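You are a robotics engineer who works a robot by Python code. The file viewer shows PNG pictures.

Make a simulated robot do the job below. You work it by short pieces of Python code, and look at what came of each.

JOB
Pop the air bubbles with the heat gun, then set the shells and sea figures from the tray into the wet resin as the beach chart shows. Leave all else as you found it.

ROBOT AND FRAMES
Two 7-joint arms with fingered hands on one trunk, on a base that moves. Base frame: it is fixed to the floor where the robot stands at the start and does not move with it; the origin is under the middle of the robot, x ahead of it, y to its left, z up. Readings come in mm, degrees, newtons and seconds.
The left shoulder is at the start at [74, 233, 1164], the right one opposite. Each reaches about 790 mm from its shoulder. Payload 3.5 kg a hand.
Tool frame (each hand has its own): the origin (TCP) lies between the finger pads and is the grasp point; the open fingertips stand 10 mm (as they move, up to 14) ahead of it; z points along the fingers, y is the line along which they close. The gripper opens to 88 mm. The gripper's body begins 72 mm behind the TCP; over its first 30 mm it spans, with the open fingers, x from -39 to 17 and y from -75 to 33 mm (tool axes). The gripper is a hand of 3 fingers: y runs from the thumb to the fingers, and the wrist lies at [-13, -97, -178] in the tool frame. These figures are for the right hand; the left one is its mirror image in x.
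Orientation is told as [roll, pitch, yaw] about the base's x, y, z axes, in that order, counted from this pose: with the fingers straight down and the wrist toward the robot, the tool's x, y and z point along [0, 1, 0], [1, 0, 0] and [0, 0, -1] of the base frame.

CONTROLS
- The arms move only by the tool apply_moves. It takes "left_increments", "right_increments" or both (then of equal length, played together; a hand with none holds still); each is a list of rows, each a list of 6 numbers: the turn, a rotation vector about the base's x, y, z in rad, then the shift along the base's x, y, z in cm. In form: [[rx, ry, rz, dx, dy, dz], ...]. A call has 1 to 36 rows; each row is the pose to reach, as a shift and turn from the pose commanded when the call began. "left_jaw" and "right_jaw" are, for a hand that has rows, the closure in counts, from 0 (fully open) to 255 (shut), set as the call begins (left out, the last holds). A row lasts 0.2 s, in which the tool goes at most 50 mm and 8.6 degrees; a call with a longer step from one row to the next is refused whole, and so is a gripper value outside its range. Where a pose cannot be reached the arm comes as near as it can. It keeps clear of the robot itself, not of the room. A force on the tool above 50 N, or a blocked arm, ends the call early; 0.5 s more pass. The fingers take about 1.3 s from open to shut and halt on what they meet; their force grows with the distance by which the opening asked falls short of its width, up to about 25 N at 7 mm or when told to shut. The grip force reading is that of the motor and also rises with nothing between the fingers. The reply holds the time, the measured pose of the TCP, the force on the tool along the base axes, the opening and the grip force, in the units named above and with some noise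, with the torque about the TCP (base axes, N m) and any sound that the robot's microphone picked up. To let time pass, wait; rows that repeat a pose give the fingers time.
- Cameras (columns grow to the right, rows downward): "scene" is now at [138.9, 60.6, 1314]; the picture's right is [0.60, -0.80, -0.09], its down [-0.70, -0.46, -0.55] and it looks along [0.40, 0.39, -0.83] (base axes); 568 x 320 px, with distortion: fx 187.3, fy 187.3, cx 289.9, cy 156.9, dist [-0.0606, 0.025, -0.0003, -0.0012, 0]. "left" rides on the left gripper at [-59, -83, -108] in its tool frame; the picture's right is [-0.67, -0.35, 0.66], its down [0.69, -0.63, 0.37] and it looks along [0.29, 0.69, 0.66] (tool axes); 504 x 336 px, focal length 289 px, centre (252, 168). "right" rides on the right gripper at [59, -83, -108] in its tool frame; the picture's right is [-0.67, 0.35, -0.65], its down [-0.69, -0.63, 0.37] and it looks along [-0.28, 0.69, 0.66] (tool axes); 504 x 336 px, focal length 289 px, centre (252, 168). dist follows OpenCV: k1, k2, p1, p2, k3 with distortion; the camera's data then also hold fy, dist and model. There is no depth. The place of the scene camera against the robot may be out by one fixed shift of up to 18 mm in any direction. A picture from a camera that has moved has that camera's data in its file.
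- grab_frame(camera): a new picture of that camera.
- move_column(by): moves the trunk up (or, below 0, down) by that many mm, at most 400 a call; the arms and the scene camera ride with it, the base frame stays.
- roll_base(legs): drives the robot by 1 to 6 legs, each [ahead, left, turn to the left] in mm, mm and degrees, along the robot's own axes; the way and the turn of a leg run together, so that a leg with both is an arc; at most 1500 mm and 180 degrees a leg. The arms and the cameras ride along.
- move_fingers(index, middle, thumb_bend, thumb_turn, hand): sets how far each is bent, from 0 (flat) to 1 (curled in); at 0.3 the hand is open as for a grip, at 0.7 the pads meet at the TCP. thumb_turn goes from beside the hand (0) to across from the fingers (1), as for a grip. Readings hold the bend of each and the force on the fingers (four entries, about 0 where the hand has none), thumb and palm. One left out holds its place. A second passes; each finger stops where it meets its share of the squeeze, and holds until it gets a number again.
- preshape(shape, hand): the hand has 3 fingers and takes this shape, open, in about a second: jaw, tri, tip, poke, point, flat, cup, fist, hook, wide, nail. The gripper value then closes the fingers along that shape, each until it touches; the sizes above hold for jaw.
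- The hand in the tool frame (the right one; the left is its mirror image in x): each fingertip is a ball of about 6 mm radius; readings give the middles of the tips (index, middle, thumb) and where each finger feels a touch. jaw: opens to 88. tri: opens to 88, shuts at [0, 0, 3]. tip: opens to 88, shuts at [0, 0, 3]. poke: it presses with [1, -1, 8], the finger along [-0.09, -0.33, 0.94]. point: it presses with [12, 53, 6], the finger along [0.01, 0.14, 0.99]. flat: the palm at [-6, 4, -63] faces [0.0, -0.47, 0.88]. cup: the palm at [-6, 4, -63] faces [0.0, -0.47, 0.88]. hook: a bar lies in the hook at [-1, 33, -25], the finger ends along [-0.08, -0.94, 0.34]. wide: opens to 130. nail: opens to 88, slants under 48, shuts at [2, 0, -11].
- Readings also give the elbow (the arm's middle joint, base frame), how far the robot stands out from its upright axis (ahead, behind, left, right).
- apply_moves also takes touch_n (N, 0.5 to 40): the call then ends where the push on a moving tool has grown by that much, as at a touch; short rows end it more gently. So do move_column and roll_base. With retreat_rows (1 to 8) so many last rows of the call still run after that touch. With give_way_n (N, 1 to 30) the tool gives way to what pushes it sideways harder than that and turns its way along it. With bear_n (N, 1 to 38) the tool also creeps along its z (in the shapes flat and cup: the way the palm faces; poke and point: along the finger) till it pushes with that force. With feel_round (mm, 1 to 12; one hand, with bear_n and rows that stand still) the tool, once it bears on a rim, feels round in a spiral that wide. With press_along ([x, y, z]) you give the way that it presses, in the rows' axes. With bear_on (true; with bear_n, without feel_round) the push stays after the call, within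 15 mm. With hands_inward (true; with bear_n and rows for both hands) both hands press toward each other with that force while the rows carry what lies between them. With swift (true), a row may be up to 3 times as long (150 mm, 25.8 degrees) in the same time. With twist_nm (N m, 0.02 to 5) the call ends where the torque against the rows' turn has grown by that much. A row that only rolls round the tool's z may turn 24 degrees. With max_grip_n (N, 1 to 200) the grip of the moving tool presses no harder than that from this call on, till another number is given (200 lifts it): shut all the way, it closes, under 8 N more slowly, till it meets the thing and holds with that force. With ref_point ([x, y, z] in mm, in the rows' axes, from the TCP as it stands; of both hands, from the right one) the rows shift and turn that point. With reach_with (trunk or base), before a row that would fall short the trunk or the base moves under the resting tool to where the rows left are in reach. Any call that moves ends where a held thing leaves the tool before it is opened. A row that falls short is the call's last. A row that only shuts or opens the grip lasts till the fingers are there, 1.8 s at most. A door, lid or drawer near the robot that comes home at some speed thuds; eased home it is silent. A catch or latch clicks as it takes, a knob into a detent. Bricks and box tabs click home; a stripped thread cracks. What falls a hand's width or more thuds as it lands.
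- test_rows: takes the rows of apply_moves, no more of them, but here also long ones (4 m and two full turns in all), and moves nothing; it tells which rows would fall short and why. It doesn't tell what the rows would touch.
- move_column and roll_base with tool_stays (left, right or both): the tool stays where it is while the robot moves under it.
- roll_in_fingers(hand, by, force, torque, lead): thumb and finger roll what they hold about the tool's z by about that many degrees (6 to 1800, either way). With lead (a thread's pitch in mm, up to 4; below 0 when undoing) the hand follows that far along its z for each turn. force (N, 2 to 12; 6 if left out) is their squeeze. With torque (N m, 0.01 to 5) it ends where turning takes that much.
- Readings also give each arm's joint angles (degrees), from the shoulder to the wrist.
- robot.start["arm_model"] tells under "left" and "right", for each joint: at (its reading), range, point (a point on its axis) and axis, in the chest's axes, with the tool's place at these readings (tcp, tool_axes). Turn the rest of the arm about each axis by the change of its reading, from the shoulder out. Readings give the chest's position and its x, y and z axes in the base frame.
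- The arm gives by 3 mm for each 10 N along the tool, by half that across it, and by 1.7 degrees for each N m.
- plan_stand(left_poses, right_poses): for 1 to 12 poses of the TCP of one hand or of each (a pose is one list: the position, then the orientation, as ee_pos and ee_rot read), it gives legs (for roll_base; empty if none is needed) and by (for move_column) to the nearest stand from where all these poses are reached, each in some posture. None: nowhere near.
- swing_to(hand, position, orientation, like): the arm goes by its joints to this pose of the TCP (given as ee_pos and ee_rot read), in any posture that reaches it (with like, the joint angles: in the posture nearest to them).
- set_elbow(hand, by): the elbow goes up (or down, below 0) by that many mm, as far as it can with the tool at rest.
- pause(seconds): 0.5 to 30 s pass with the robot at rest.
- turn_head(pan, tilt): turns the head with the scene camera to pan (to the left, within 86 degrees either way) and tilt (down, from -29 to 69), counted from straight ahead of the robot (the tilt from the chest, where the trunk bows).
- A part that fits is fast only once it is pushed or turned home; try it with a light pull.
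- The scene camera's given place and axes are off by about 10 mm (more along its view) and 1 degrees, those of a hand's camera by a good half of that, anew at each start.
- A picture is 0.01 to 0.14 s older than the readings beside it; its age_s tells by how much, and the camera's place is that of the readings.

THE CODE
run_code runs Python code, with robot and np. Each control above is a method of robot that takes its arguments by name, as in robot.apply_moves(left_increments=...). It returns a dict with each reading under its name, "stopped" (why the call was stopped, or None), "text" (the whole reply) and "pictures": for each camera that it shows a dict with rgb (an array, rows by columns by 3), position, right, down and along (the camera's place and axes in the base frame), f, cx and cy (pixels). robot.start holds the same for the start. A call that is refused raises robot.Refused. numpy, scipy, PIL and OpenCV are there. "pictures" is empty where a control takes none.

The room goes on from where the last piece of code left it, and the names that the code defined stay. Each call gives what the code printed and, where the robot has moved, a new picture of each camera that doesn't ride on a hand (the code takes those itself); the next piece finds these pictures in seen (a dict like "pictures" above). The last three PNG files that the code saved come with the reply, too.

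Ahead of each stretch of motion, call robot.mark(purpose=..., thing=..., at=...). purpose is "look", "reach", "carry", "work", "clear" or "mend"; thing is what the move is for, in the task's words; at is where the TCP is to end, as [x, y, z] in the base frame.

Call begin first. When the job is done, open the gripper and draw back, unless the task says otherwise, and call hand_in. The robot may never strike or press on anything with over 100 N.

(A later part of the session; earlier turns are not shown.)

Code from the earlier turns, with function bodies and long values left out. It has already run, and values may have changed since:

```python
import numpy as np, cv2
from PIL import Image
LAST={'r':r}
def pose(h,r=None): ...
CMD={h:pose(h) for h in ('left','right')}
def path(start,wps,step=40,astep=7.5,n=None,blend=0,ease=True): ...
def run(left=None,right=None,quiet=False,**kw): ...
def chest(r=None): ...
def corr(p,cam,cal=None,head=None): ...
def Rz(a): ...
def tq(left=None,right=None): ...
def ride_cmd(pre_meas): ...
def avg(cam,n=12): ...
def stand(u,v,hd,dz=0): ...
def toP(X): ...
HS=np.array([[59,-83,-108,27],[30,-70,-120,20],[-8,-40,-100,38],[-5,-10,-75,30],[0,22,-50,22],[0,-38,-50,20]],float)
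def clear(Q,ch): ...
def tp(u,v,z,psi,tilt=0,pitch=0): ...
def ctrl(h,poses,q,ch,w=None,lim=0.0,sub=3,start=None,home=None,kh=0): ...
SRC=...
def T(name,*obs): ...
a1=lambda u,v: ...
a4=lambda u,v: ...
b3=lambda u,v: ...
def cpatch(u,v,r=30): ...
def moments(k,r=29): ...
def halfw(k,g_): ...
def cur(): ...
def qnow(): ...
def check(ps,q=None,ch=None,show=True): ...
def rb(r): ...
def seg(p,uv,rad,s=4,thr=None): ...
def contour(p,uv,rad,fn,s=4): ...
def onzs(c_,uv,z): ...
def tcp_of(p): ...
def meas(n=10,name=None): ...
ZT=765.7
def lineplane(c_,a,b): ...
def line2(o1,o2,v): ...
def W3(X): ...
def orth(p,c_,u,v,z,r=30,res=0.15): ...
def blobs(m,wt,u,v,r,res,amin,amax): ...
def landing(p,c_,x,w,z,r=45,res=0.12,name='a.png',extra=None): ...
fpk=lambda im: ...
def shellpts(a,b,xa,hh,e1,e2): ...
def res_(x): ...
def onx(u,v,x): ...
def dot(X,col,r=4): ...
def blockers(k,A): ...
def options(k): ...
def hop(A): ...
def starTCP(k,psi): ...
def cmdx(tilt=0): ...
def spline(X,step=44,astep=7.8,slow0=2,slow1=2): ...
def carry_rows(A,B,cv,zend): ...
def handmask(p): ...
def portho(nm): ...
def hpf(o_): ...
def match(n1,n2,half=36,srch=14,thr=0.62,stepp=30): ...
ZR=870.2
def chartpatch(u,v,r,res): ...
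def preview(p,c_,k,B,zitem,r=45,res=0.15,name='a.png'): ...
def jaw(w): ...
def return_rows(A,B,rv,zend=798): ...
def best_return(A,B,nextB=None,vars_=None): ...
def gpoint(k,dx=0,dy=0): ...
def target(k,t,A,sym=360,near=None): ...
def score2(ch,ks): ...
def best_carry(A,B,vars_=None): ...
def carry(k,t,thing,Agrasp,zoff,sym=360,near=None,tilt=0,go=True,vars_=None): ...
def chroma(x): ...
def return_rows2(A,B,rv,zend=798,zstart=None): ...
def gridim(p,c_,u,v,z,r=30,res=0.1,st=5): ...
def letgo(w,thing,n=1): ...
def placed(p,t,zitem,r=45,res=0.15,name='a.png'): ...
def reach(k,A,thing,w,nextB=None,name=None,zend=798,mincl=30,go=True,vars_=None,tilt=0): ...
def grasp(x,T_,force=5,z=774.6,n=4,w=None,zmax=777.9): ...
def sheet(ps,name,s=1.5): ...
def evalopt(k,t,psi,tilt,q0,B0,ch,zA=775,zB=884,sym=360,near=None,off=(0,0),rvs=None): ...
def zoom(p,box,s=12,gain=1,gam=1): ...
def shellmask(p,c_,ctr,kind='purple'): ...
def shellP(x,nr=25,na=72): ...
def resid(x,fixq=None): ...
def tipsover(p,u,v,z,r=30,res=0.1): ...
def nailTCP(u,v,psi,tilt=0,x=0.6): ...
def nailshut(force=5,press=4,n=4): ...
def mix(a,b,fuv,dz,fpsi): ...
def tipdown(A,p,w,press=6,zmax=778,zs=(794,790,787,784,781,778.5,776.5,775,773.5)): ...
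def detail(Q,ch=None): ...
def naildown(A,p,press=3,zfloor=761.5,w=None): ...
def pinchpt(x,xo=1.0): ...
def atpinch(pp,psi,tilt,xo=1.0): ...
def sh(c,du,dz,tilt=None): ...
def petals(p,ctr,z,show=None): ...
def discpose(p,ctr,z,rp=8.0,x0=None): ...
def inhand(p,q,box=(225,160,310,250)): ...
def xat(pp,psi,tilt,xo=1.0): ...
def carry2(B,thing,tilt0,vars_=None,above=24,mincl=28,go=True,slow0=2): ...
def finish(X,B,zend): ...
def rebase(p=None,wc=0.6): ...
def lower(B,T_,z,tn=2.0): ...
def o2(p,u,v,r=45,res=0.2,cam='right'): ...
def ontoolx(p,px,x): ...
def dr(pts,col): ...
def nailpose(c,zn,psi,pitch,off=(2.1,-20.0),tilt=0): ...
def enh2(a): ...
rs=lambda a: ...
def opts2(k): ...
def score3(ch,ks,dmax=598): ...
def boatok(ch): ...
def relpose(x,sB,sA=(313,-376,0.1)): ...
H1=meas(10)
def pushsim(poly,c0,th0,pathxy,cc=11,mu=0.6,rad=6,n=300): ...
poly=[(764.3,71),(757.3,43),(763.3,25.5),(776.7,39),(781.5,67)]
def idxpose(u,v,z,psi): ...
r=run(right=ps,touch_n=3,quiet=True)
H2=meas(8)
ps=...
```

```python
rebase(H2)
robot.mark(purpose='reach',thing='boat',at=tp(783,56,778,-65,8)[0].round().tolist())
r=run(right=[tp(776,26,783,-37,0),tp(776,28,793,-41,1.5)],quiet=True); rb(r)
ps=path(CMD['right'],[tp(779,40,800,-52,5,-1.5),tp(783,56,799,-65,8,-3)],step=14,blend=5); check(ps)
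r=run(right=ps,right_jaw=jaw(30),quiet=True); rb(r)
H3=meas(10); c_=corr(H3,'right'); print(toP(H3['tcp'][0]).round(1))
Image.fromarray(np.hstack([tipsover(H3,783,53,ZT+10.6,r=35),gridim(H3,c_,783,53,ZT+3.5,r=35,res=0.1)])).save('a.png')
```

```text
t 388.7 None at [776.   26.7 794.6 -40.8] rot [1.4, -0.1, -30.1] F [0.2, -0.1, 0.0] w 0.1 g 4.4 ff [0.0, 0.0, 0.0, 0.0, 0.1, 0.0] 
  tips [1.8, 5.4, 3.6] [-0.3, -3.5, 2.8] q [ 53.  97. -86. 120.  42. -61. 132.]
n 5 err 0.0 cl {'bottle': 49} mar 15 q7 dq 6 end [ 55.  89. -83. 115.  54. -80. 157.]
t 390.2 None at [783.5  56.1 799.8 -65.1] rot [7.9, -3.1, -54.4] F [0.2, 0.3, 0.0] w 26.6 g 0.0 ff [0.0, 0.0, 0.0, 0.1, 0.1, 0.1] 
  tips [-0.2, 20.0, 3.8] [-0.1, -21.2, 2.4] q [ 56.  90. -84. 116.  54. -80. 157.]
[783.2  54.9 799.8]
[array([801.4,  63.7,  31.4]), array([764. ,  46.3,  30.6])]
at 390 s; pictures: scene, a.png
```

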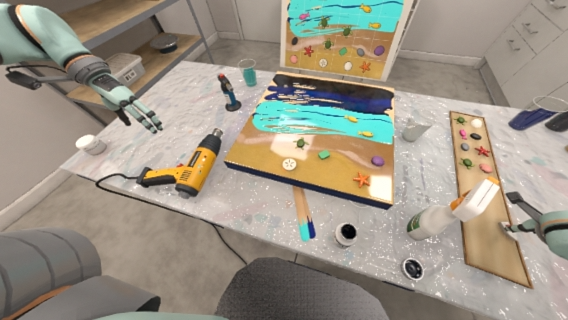

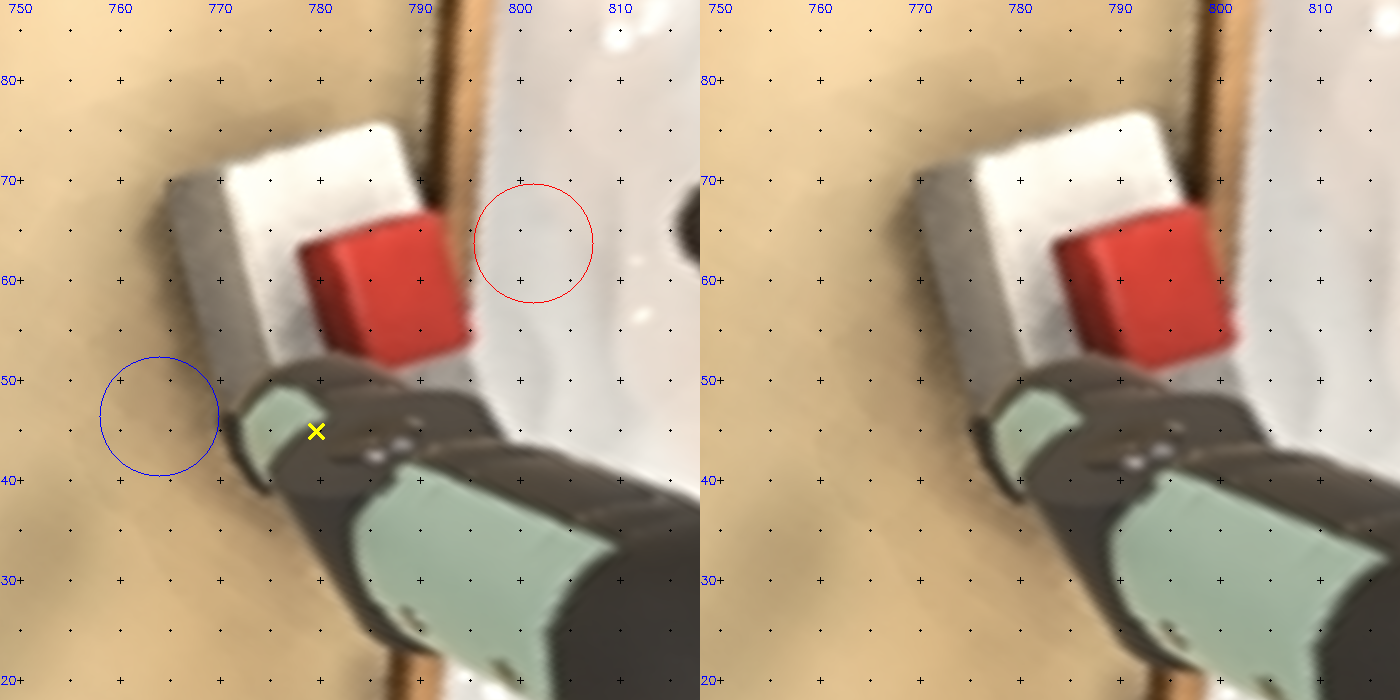

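```python
rebase(H3); c0=cmdx(8); Ab=np.array([784.0,56.0,777,-65,8])
zs=(795,790.5,786.5,783.5,781,779,777.6,776.5)
ps=[tp(*(np.r_[c0[:2]+(Ab[:2]-c0[:2])*min(1,(i+1)/3),z,-65,8]),-3) for i,z in enumerate(zs)]
r=run(right=ps,touch_n=1.8,quiet=True); rb(r)
if cur()[2]<780:
    G=nailshut(force=5,press=0,n=3); G['x']=np.r_[0.5*(toP(G['tcp'][0])+cur()[:3]),cmdx(8)[3],8]; print(G['x'])
else: G=meas(6)
Image.fromarray(tipsover(G,783,53,ZT+10.6,r=35)).save('a.png'); Image.fromarray(G['rgb'][120:300,160:360]).resize((1000,900),Image.BICUBIC).save('b.png')
```

```text
resync right
t 392.6 stopped in row 8 (right hand): the force on the tool changed by as much as was asked; the commanded pose now lies on the row's line, as far along as the tool got at [784.4  55.3 778.  -65.5] rot [7.7, -3.0, -54.8] F [1.2, -0.8, 0.9] w 27.5 g 0.1 ff [1.8, 0.0, 0.0, 0.0, 0.0, 0.0] 
  tips [0.5, 21.8, 3.7] [-0.1, -21.2, 2.4] q [ 54.  87. -85. 112.  52. -79. 159.]
  >> right_touch: [[0.5, 20.9, 9.2], -, -]
t 394.6 None at [785.   55.7 778.2 -65.7] rot [7.7, -3.0, -55.0] F [1.4, -1.6, 1.3] w 22.1 g 5.1 ff [4.2, 0.0, 0.0, 0.0, 3.3, 0.1] 
  tips [-0.2, 21.1, 2.3] [1.9, -10.0, 2.3] q [ 54.  87. -84. 112.  52. -79. 158.]
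  >> right_touch: [[2.2, 20.7, 10.8], -, [0.2, -7.3, 2.2]]
['right_mean force: [0.91, -0.42, 1.05]', 'right_bend: [0.57, 1.0, 0.62, 1.0]']
[783.8  56.4 777.4]
[784.37640278  56.07861595 777.79459922 -65.5          8.        ]
[array([803. ,  65.3,  10.5]), array([773.9,  54.4,   9.1])]
at 395 s; pictures: scene, a.png, b.png
```

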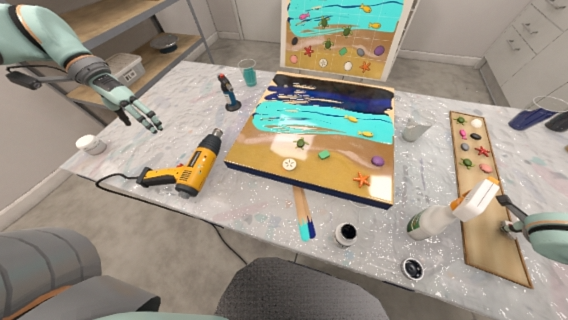

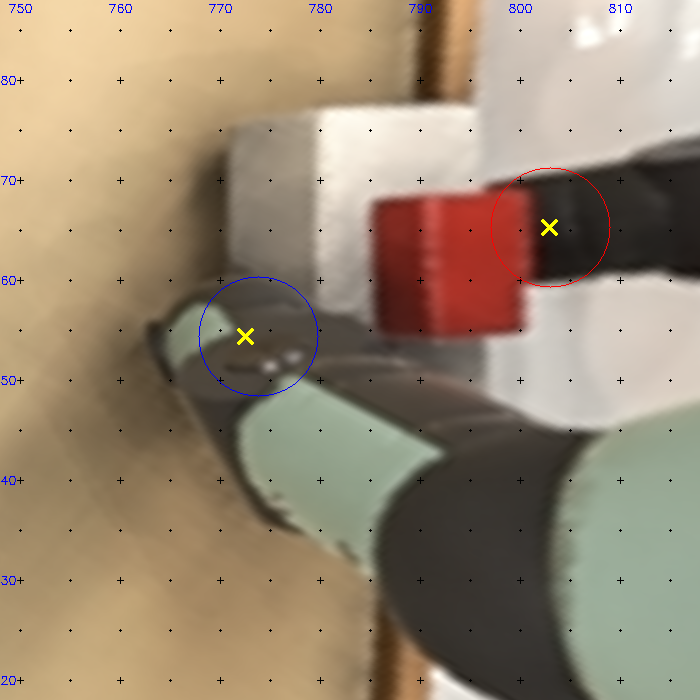

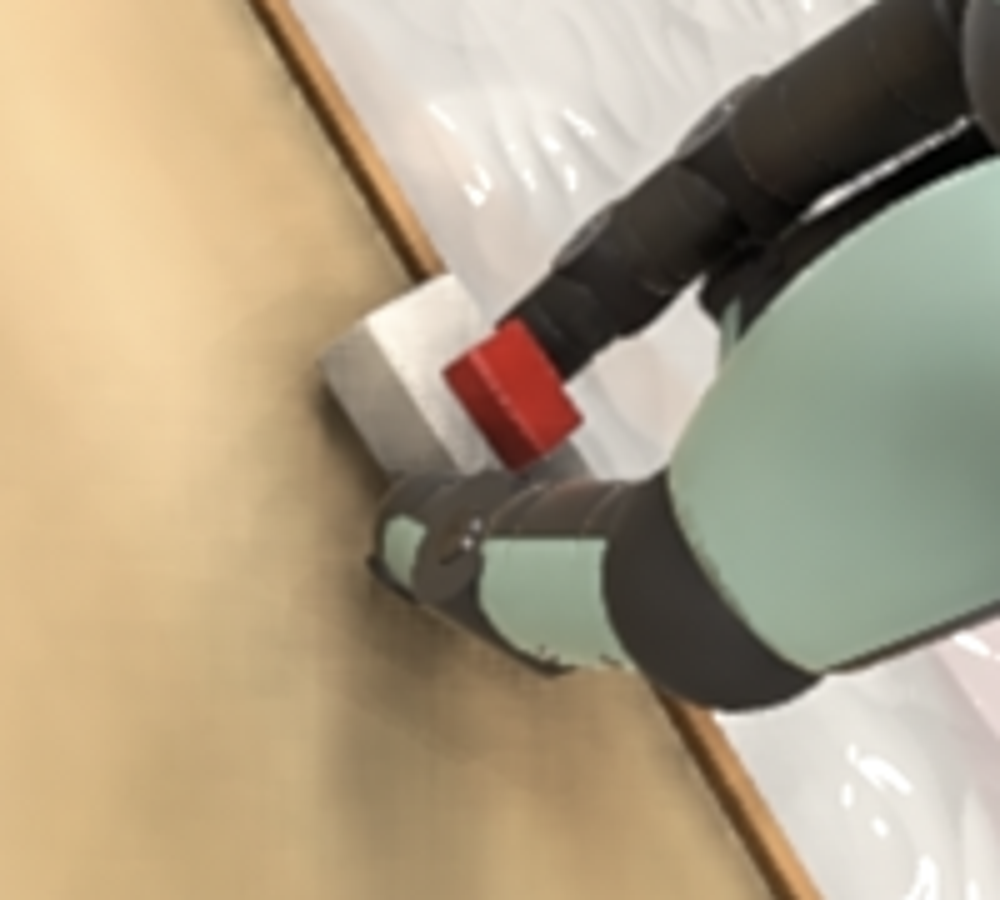

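```python
poly=[(779.7,77),(779,48),(788.5,31.5),(798,48),(796.3,77.5)]
for pth in ([(805,66),(786,62)],[(805,66),(786,65)],[(805,66),(802,64.5),(786,60)],[(805,66),(802,64.5),(784,63)]):
    print(pth)
    for dx,dy,cc,mu in ((0,0,11,.6),(0,-1.5,11,.6),(0,1.5,11,.6),(0,0,17,.6),(0,0,22,.6)):
        c,th,W=pushsim(poly,(788.3,58.5),269,np.array(pth)+[dx,dy],cc,mu); e=np.array(pth[-1])+[dx,dy]; print('   ',c.round(1),round(th),W[:,0].max().round(1),'index along',(Rz(-th)[:2,:2]@(e-c)).round(1))
```

```text
[(805, 66), (786, 62)]
    [774.2  51.8] 293 787.3 index along [-4.9 14.8]
    [772.9  52.4] 286 785.3 index along [-4.  14.8]
    [775.7  51.5] 297 789.2 index along [-5.8 14.7]
    [772.9  53.1] 282 784.7 index along [-6.  14.7]
    [772.3  53.7] 277 783.4 index along [-6.5 14.6]
[(805, 66), (786, 65)]
    [775.3  53.8] 299 789.1 index along [-4.5 14.8]
    [773.9  54.2] 294 787.1 index along [-3.5 14.9]
    [776.7  53.8] 303 792.1 index along [-5.6 14.7]
    [773.5  55.3] 286 785.8 index along [-5.9 14.7]
    [772.7  56. ] 280 784.3 index along [-6.5 14.6]
[(805, 66), (802, 64.5), (786, 60)]
    [773.3  51. ] 287 785.7 index along [-4.9 14.8]
    [772.1  51.8] 280 783.7 index along [-4.2 14.8]
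    [774.7  50.5] 293 787.7 index along [-5.8 14.7]
    [772.3  52.1] 279 783.6 index along [-5.8 14.7]
    [772.   52.6] 275 782.7 index along [-6.1 14.7]
[(805, 66), (802, 64.5), (784, 63)]
    [772.6  52.8] 298 786.2 index along [-3.8 14.8]
    [771.2  53.4] 291 784.1 index along [-3.  14.9]
    [774.2  52.5] 303 789.5 index along [-4.7 14.8]
    [771.   54.3] 284 783.2 index along [-5.2 14.7]
    [770.4  55. ] 279 781.8 index along [-5.7 14.7]
at 395 s; pictures: none, as the robot has not moved
```

```python
rebase(G); c0=cmdx(8); print(c0)
robot.mark(purpose='mend',thing='boat',at=tp(769,56,776,-65,8)[0].round().tolist())
wps=[tp(c0[0],c0[1],780.3,-65,8,-3),tp(768,55.5,780.3,-64,9,-3),tp(769.5,56,779,-64,9,-1),tp(769.5,56,776.6,-64,9,0)]
ps=[tp(c0[0]+0.8,c0[1]+0.3,779.5,-65,8,-3),wps[0]]+path(wps[0],wps[1:],step=4.5,ease=False); Q=check(ps); print(detail(Q))
r=run(right=ps,right_jaw=jaw(31),touch_n=3,quiet=True); rb(r)
H4=meas(8); print(toP(H4['tcp'][0]).round(1))
Image.fromarray(tipsover(H4,776,55,ZT+10.6,r=35)).save('a.png'); Image.fromarray(H4['rgb'][120:300,160:360]).resize((1000,900),Image.BICUBIC).save('b.png')
```

```text
[784.25278443  56.15002486 777.71351906 -65.5          8.        ]
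n 7 err 0.0 cl {'bottle': 45} mar 12 q7 dq 5 end [ 54.  87. -84. 113.  52. -75. 156.]
{'bottle': ([54, 53, 51, 49, 46, 45, 51], 9), 'cup': ([238, 238, 238, 237, 237, 236, 237], 13)}
t 396.5 None at [768.3  56.  776.8 -63.8] rot [9.2, 0.0, -53.1] F [-0.2, -0.9, 0.4] w 28.4 g 0.1 ff [0.0, 0.0, 0.1, 0.0, 0.2, 0.0] 
  tips [0.3, 21.4, 2.5] [1.0, -22.0, 2.6] q [ 53.  88. -84. 114.  52. -75. 157.]
  >> right_touch: [-, -, [-4.8, -23.9, 9.8]]
[768.3  56.1 775.9]
[array([787.2,  66.2,   7.8]), array([748. ,  47.6,   7.7])]
at 397 s; pictures: scene, a.png, b.png
```

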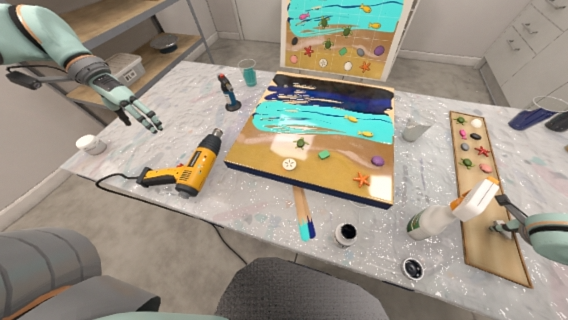

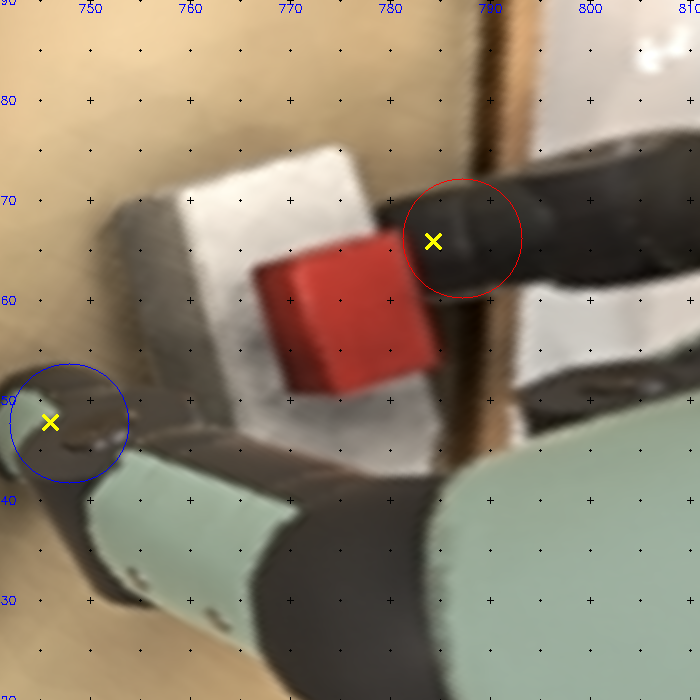

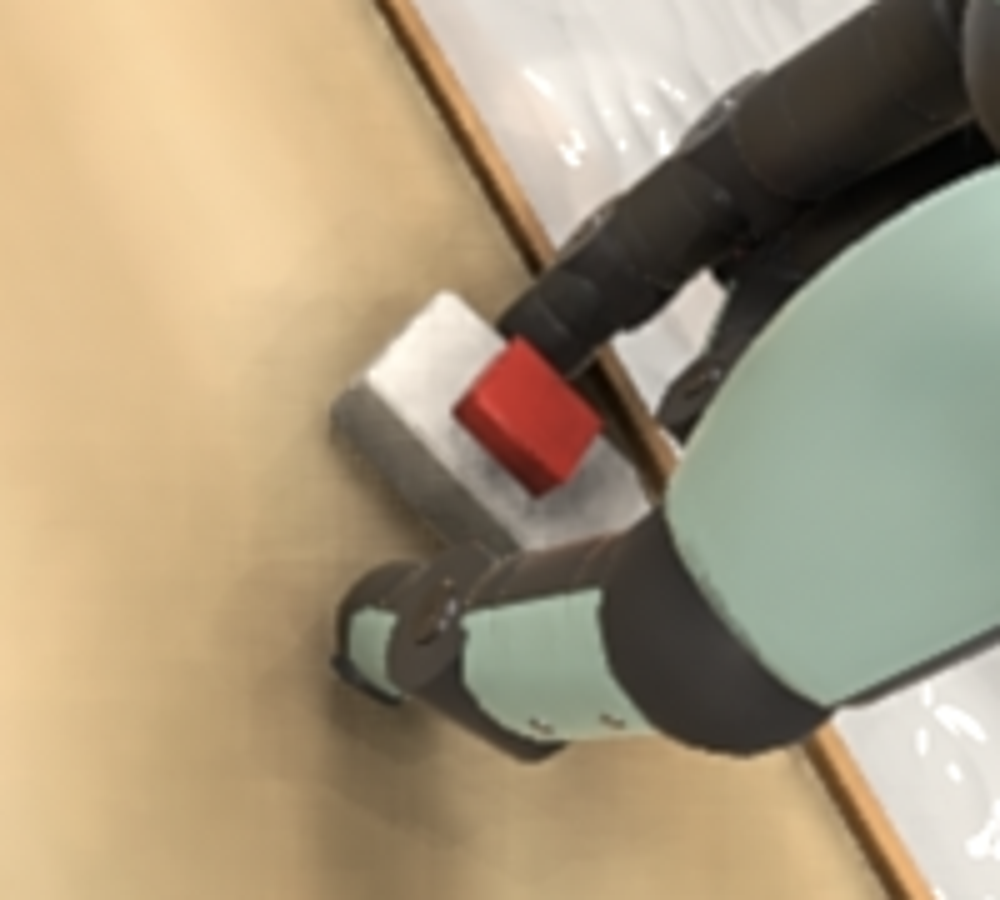

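```python
robot.mark(purpose='reach',thing='boat',at=np.round(CMD['right'][0]).tolist())
CMD['right']=CMD['right']; p_,R_=CMD['right']; tgt=tp(770.6,56.5,777.2,-64,9,0)
r=run(right=[tgt]*3,right_jaw=255,max_grip_n=5,quiet=True); rb(r)
G=meas(8); G['x']=np.r_[0.5*(toP(G['tcp'][0])+cur()[:3]),-64,9]; print(G['x'])
Image.fromarray(tipsover(G,772,52,ZT+10.6,r=35)).save('a.png'); Image.fromarray(G['rgb'][120:300,160:360]).resize((1000,900),Image.BICUBIC).save('b.png')
```

```text
t 397.6 None at [770.3  57.7 776.9 -63.8] rot [9.2, 0.0, -53.1] F [-0.2, 0.9, -0.7] w 15.3 g 5.1 ff [5.0, 0.0, 0.1, 0.0, 5.0, 0.0] 
  tips [-0.4, 13.2, 4.0] [-0.1, -13.8, 2.9] q [ 53.  88. -84. 114.  52. -75. 156.]
  >> right_touch: [[0.3, 10.2, 3.5], -, [-0.8, -10.1, 3.0]]
[769.21384061  57.01126467 776.97270249 -64.           9.        ]
[array([779.9,  62.4,   7.3]), array([755.6,  50.6,   8.5])]
at 398 s; pictures: scene, a.png, b.png
```

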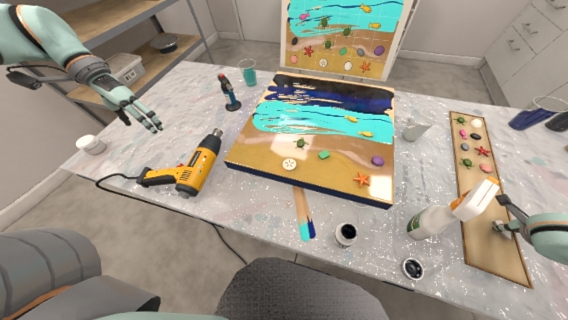

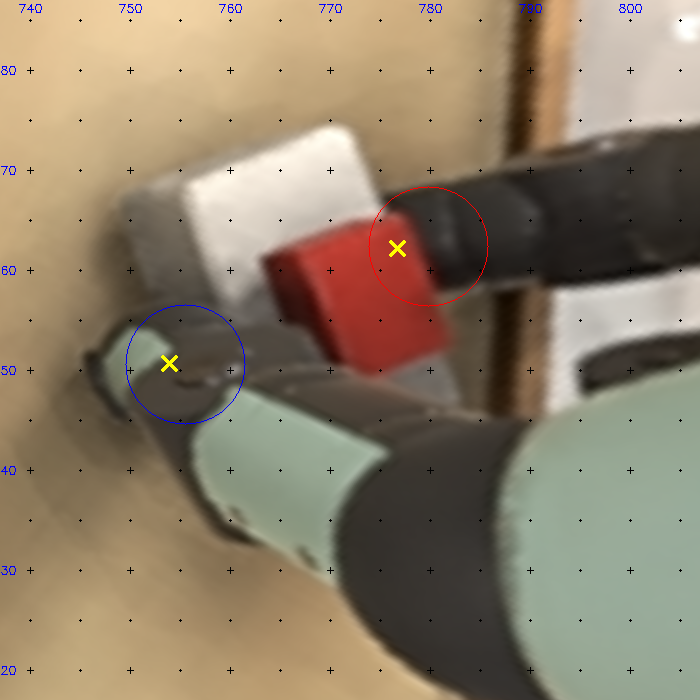

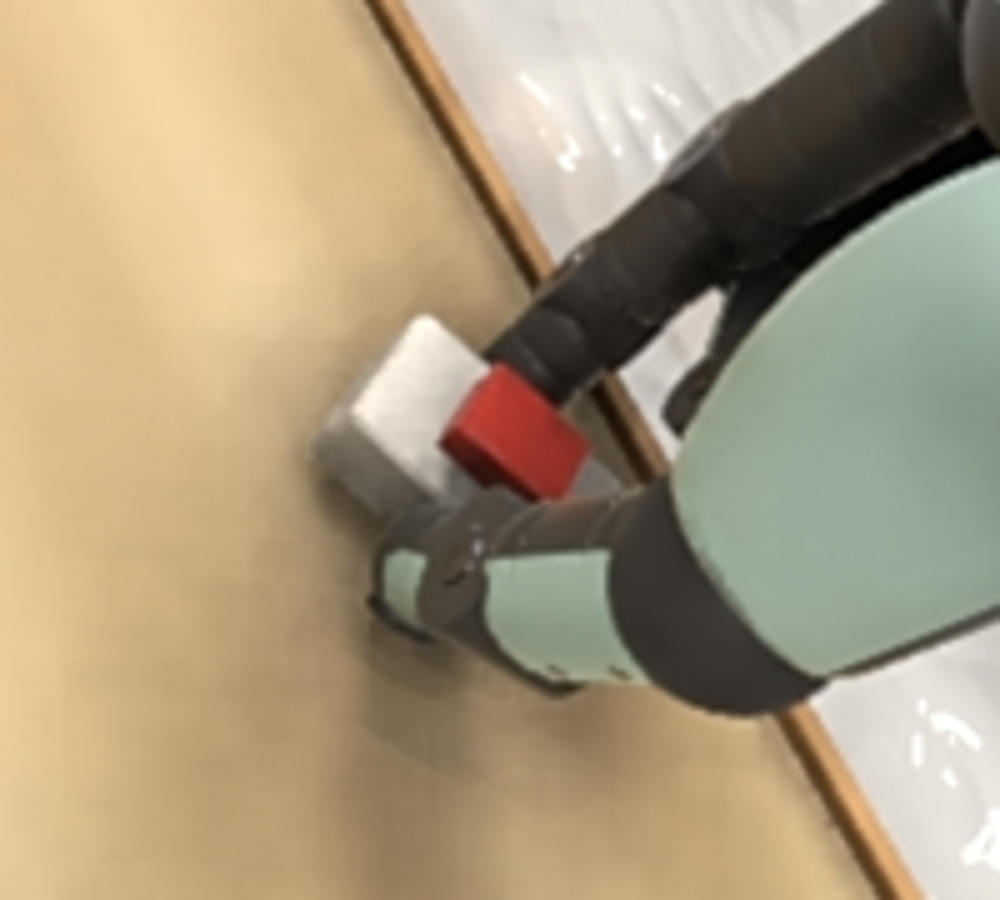

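```python
SRC['boat']=(773.4,51.2,293); Bb=target('boat','boat',G['x']); Bb[2]=885; print(Bb)
sB=np.array([515,-408,45,-45.]); chA=chest(); A=cmdx(9)
for H in ([200,220,1020,4.5,9],[260,230,1020,4.5,9],[320,240,1020,4.5,9]):
    H=np.array(H,float); C0=relpose(H,sB)
    X=np.array([A+[0,0,45,0,0],[772,150,900,-52,9],[0.5*(770+C0[0])+45,0.5*(150+C0[1])+35,1010,-44,9],C0])
    ps=path(tp(*A),[tp(*x) for x in X],blend=40); Q=check(ps); q1=Q[-1]
    chB=stand(*sB); H2=H-[0,0,45,0,0]
    o=ctrl('right',[tp(*H2)],q1,chB,sub=3); ps2=path(tp(*H2),[tp(*(Bb+[0,0,50,0,0])),tp(*Bb)],blend=20); Q2=check(ps2,o[-1][0],chB)
    cls=[clear(q1,stand(313+(sB[0]-313)*f,-376-32*f,sB[2]*f,0))[0] for f in np.linspace(0,1,8)]; print(C0.round(),np.round(cls))
r=LAST['r']; print([ (k,r[k]) for k in r if 'robot' in k or 'stand' in k or 'left_e' in k or 'column' in k])
```

```text
[146.6588647  274.43495939 885.           4.5          9.        ]
n 14 err 0.0 cl {'bottle': 46} mar 17 q7 dq 9 end [ 95.  53. -75.  77.  89. -96. 120.]
n 5 err 0.0 cl {'bottle': 45, 'panel': 59} mar 50 q7 dq 12 end [ 92.  40. -75.  53.  78. -81. 107.]
[ 533.  291. 1020.  -40.    9.] [151. 145. 138. 131. 126. 123. 122. 120.]
n 13 err 0.0 cl {'bottle': 46} mar 17 q7 dq 9 end [ 92.  64. -74.  89.  90. -95. 121.]
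n 6 err 0.0 cl {'bottle': 45, 'panel': 59} mar 49 q7 dq 13 end [ 92.  40. -75.  53.  78. -81. 107.]
[ 583.  256. 1020.  -40.    9.] [160. 159. 158. 150. 140. 133. 128. 125.]
n 11 err 0.0 cl {'bottle': 46} mar 17 q7 dq 10 end [ 89.  75. -73.  99.  90. -92. 119.]
n 7 err 0.0 cl {'bottle': 45, 'panel': 59} mar 44 q4 dq 13 end [ 92.  40. -74.  53.  78. -81. 107.]
[ 632.  221. 1020.  -40.    9.] [134. 154. 166. 167. 159. 150. 142. 136.]
[('left_ee_pos', [476.1, 290.6, 1001.5]), ('left_ee_rot', [-9.0, -5.1, -81.4]), ('left_elbow', [238.5, 297.3, 1237.0]), ('robot x, y, heading', [223.8, -238.4, 10.8]), ('stands out', [453.0, 252.0, 635.0, 594.0])]
at 398 s; pictures: none, as the robot has not moved
```

```python
H=np.array([260,230,1020,4.5,9.]); C0=relpose(H,sB)
X=np.array([A,A+[0,0,45,0,0],[772,150,900,-52,9],[0.5*(770+C0[0])+45,0.5*(150+C0[1])+35,1010,-44,9],C0])
from scipy.interpolate import BSpline
def bsp(X,n=200,k=3):
    X=np.array(X,float); k=min(k,len(X)-1); t=np.r_[[0]*k,np.linspace(0,1,len(X)-k+1),[1]*k]; return BSpline(t,X,k)(np.linspace(0,1,n))
ps,Y=spline(bsp(X),slow0=3,slow1=2); Q=check(ps); print(tq(right=ps))
robot.mark(purpose='carry',thing='boat',at=tp(*Bb)[0].round().tolist())
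r=run(right=ps,quiet=True); rb(r)
H5=meas(4); Image.fromarray(H5['rgb']).resize((1008,672)).save('b.png')
S0=avg('scene',6) if 'avg' in globals() else None
```

```text
n 13 err 0.0 cl {'bottle': 47} mar 16 q7 dq 9 end [ 91.  64. -74.  89.  89. -96. 121.]
every row is in reach
t 401.2 None at [ 581.1  255.9 1019.1  -40.4] rot [9.1, -0.1, -29.7] F [-0.8, 0.0, 0.5] w 13.4 g 4.6 ff [5.5, 0.1, 0.1, 0.0, 5.4, 0.1] 
  tips [0.0, 14.2, 2.7] [0.4, -13.2, 2.8] q [ 93.  65. -74.  91.  90. -96. 122.]
  >> right_touch: [[-0.3, 9.8, 3.2], -, [-0.5, -9.2, 3.3]]
at 401 s; pictures: scene, b.png
```

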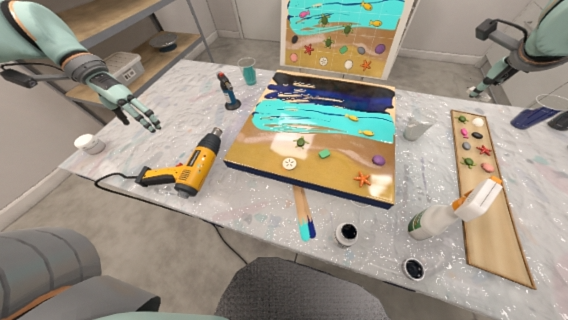

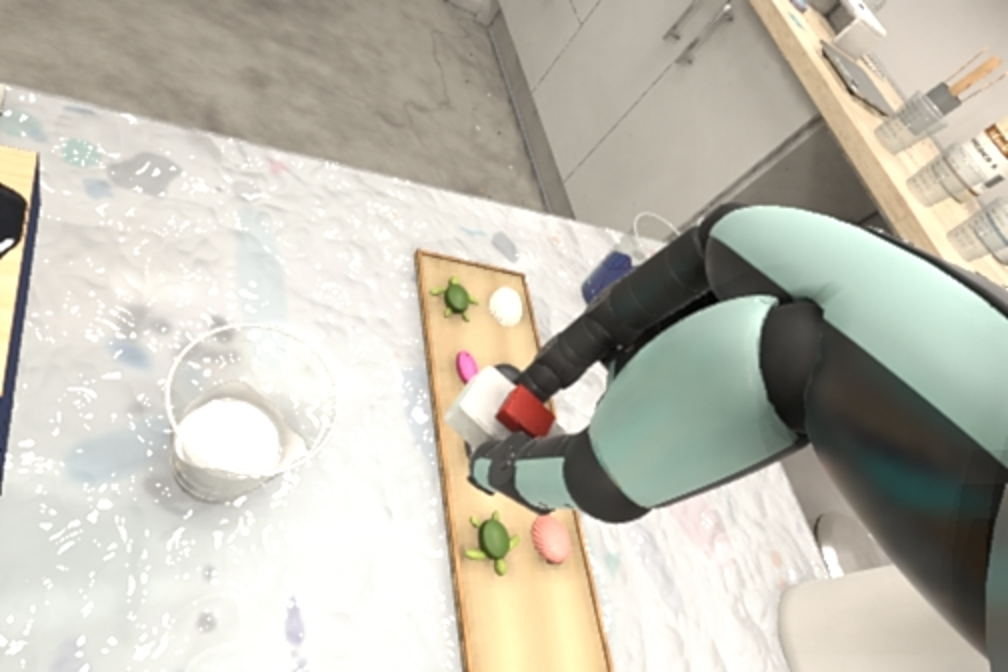

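```python
H5=meas(10)
Image.fromarray(np.hstack([G['rgb'][160:270,200:320],H5['rgb'][160:270,200:320]])).resize((1680,770),Image.BICUBIC).save('b.png')
```

```text
at 401 s; pictures: b.png
```

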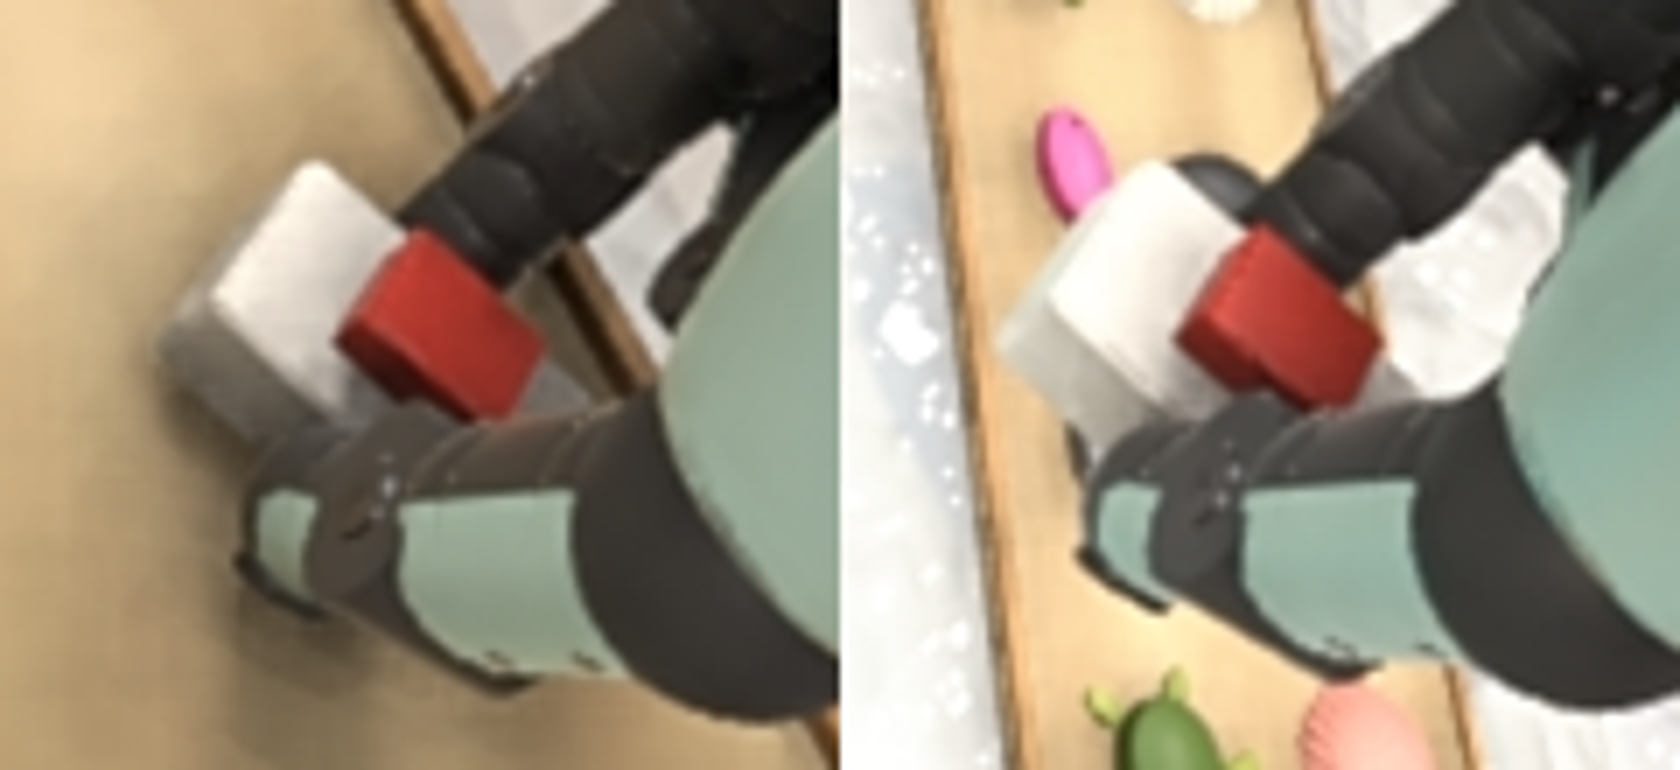

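```python
def basepan():
    x,y,h_=LAST['r']['robot x, y, heading']; p=toP(np.array([x,y,0.])); return np.array([p[0],p[1],h_-10.7])
def arcleg(b1,b0=None):
    b0=basepan() if b0 is None else np.array(b0,float); th=b1[2]-b0[2]; d=np.array(b1[:2])-b0[:2]
    a=np.radians(b0[2]+th/2); ahead=np.array([-np.sin(a),np.cos(a)]); left=np.array([-np.cos(a),-np.sin(a)]); s=np.sinc(np.radians(th)/2/np.pi)
    return [float(d@ahead/s),float(d@left/s),float(th)]
def drive(b1,**kw):
    leg=arcleg(b1); pre={h:pose(h) for h in ('left','right')}; r=robot.roll_base(legs=[leg],**kw); LAST['r']=r; ride_cmd(pre)
    print('leg',np.round(leg,1),'t',r['t'],r['stopped'],'base',basepan().round(1),'w',r['right_width'],'at',cur().round(1)); return r
leg=arcleg(sB[:3]); print(basepan(),leg)
S0=robot.grab_frame(camera='scene')['pictures']['scene']
r=drive([405,-412,22.])
print(r['text'][:300])
S1=robot.grab_frame(camera='scene')['pictures']['scene']
def gunview(S,z=800): return np.clip(orth(dict(S,f32=S['rgb'].astype(np.float32)),corr(S,'scene'),-150,-40,z,220,0.8),0,255).astype(np.uint8)
Image.fromarray(gunview(S1)).save('a.png')
```

```text
[ 3.12947219e+02 -3.76449251e+02  1.00000000e-01] [-109.40162586179996, -179.05203986368323, 44.9]
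leg [-52.9 -84.   21.9] t 402.9 None base [ 405.3 -413.7   22.2] w 13.4 at [ 416.2  274.  1018.8  -18.5]
t: 402.9
left_ee_pos: [241.5, 249.6, 1000.6]
left_ee_rot: [-9.0, -5.2, -59.6]
left_wrist_force: [-0.4, -0.9, -0.1]
left_torque: [0.01, 0.02, -0.01]
left_width: 87.5
left_grasp_force: 0.1
left_shape: jaw
left_bend: [0.3, 0.3, 0.33, 0.97]
left_finger forces: [0.0, 0.0, 0.0, 0.0, 0.0, 0.1]
left_fingert
at 403 s; pictures: scene, a.png
```

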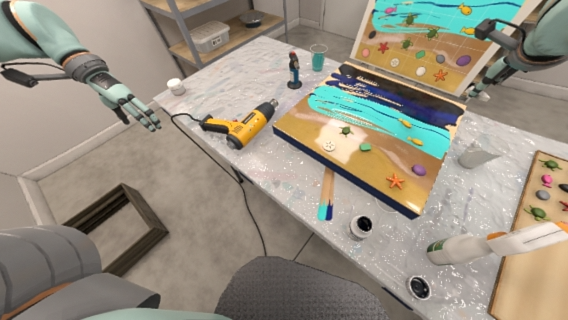

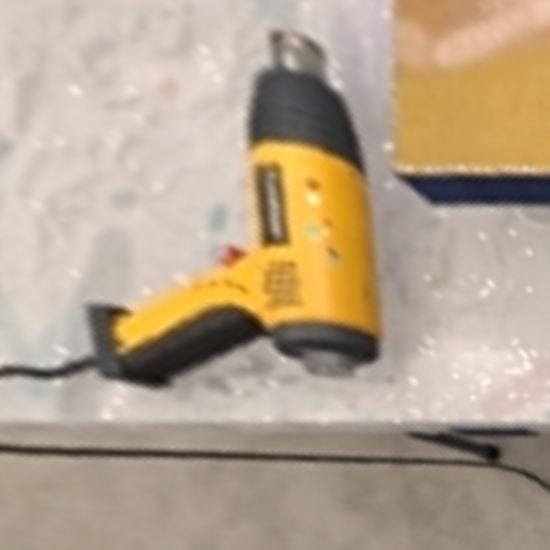

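```python
def fview(S,u,v,z,r,res,head=None): return np.clip(orth(dict(S,f32=S['rgb'].astype(np.float32)),corr(S,'scene',head=head),u,v,z,r,res),0,255).astype(np.uint8)
a=np.hstack([fview(S0,-150,-40,800,220,0.8,10.8),fview(S1,-150,-40,800,220,0.8)]); b=np.hstack([fview(S0,-100,-150,0,770,2.8,10.8),fview(S1,-100,-150,0,770,2.8)])
Image.fromarray(np.vstack([a,b])).save('a.png')
```

```text
at 403 s; pictures: a.png
```

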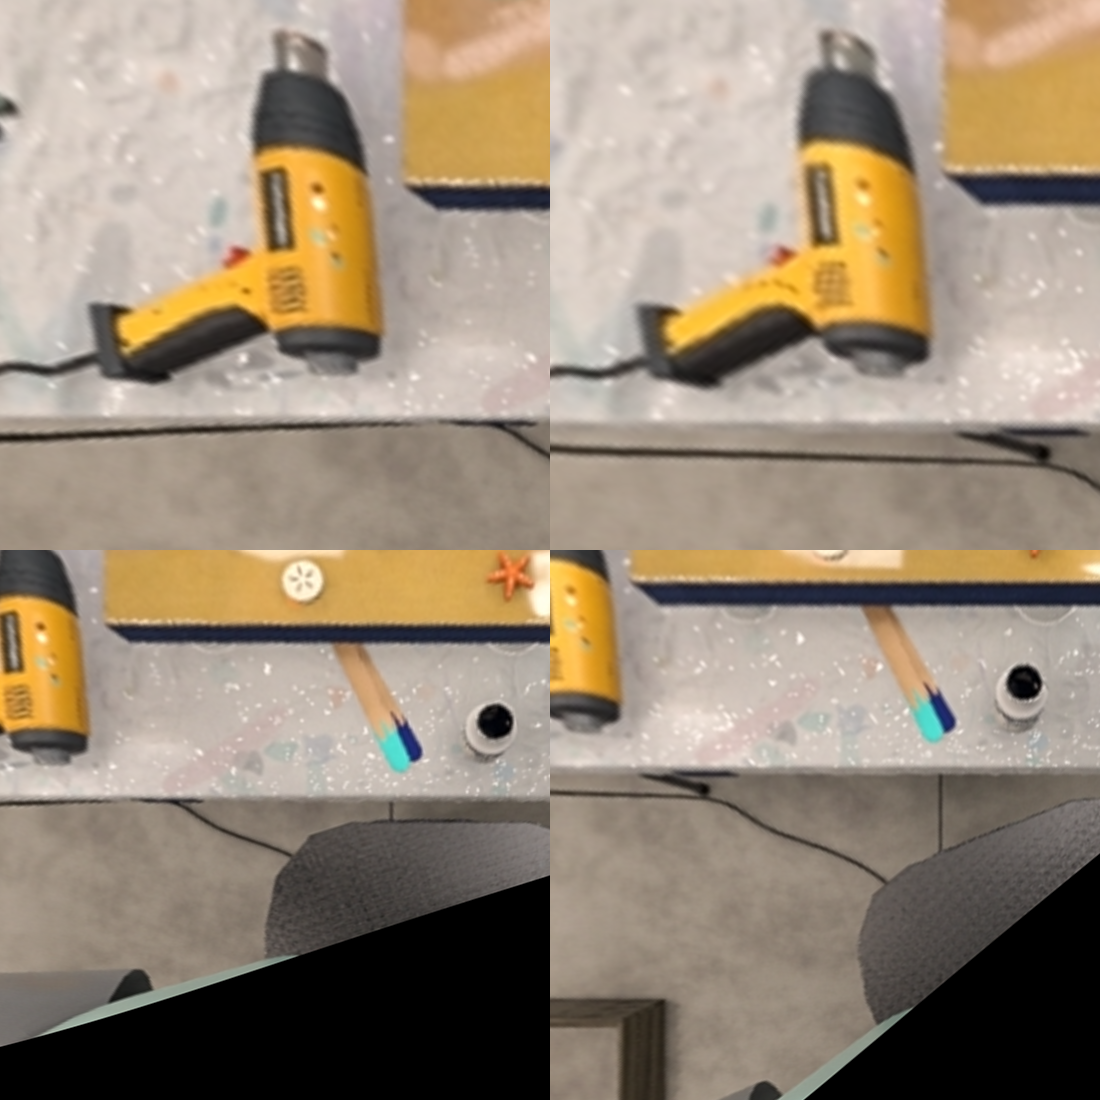

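```python
r=drive([515,-408,45.])
S2=robot.grab_frame(camera='scene')['pictures']['scene']
if not r['stopped']:
    pre={h:pose(h) for h in ('left','right')}; r=robot.move_column(by=-42); LAST['r']=r; ride_cmd(pre); rb(r); print(chest(),stand(*basepan(),-45), r['stands out'])
Image.fromarray(np.hstack([fview(S1,-150,-40,800,220,0.8,32.9),fview(S2,-150,-40,800,220,0.8)])).save('a.png')
print(cmdx(9),cur())
```

```text
leg [-56.3 -95.2  22.8] t 404.9 None base [ 510.  -405.4   45.5] w 13.4 at [ 255.5  228.6 1019.2    4.8]
t 406.3 None at [255.1 230.9 976.7   4.8] rot [8.9, 0.1, 15.5] F [-0.5, -1.4, -0.7] w 13.3 g 5.3 ff [5.4, 0.0, 0.0, 0.1, 5.4, 0.0] 
  tips [0.0, 14.2, 2.7] [0.4, -13.2, 2.8] q [  88.   66.  -63.   96.   90. -105.  125.]
  >> right_touch: [[-0.3, 10.1, 2.7], -, [-0.1, -8.6, 2.6]]
(array([ 249.8, -411.8, 1094.3]), array([[ 5.462e-01, -8.296e-01,  1.154e-01],
       [ 8.114e-01,  5.583e-01,  1.731e-01],
       [-2.080e-01, -9.000e-04,  9.781e-01]])) (array([ 250.38719147, -405.93957409, 1094.5       ]), array([[ 0.54345368, -0.83098447,  0.11883987],
       [ 0.81180141,  0.55629562,  0.17752088],
       [-0.21362719,  0.        ,  0.97691526]])) [661.0, 244.0, 636.0, 500.0]
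[256.18508738 232.04083101 977.60032316   4.79965093   9.        ] [255.09672506 230.85090614 976.7          4.8       ]
at 406 s; pictures: scene, a.png
```

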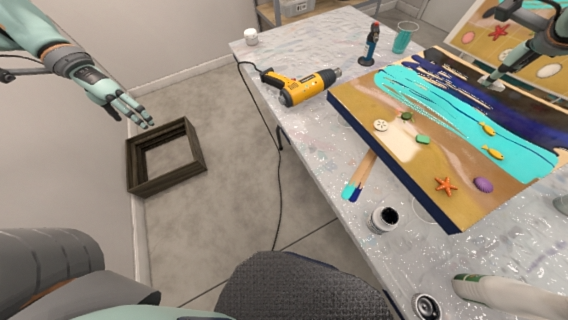

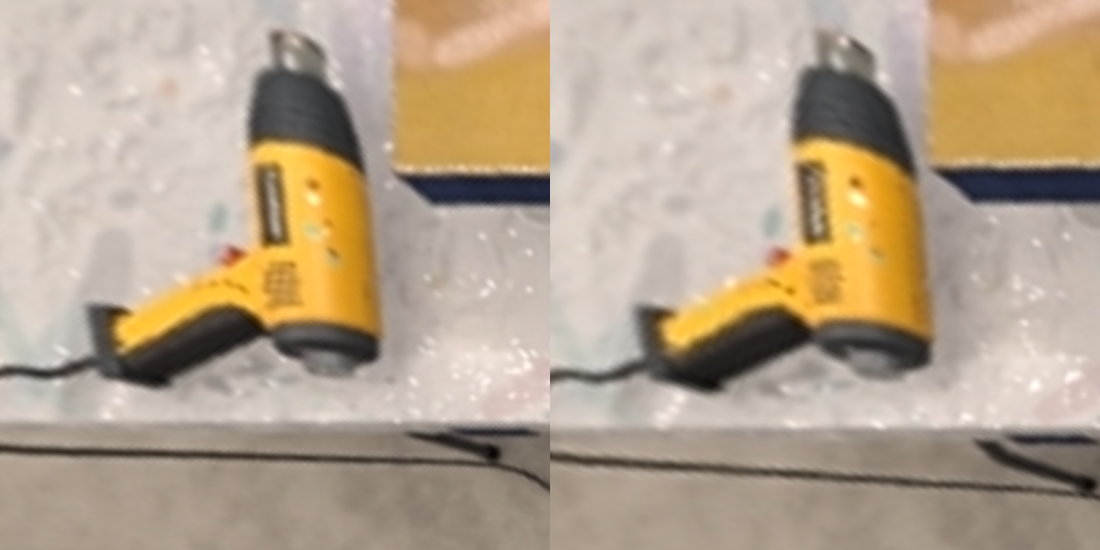

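```python
S3=robot.grab_frame(camera='scene')['pictures']['scene']; print(toP(pose('left')[0]).round(),toP(np.array(LAST['r']['left_elbow'])).round())
im=fview(S3,-200,-500,0,1000,2.5)
for u in range(-1000,801,200):
    for v in range(-1400,401,200): cv2.drawMarker(im,(int((u+1200)/2.5),int((500-v)/2.5)),(255,0,0) if (u==0 or v==0) else (0,0,255),0,8,1)
Image.fromarray(im).save('a.png')
H6=meas(8); Image.fromarray(H6['rgb']).resize((1008,672)).save('b.png')
c_=corr(H6,'right'); Image.fromarray(np.hstack([gridim(H6,c_,170,280,ZR,r=140,res=0.4,st=20),np.clip(chartpatch(170,280,140,0.4),0,255).astype(np.uint8)])).save('c.png')
```

```text
[ -63. -498.  959.] [  63. -701. 1187.]
at 406 s; pictures: a.png, b.png, c.png
```

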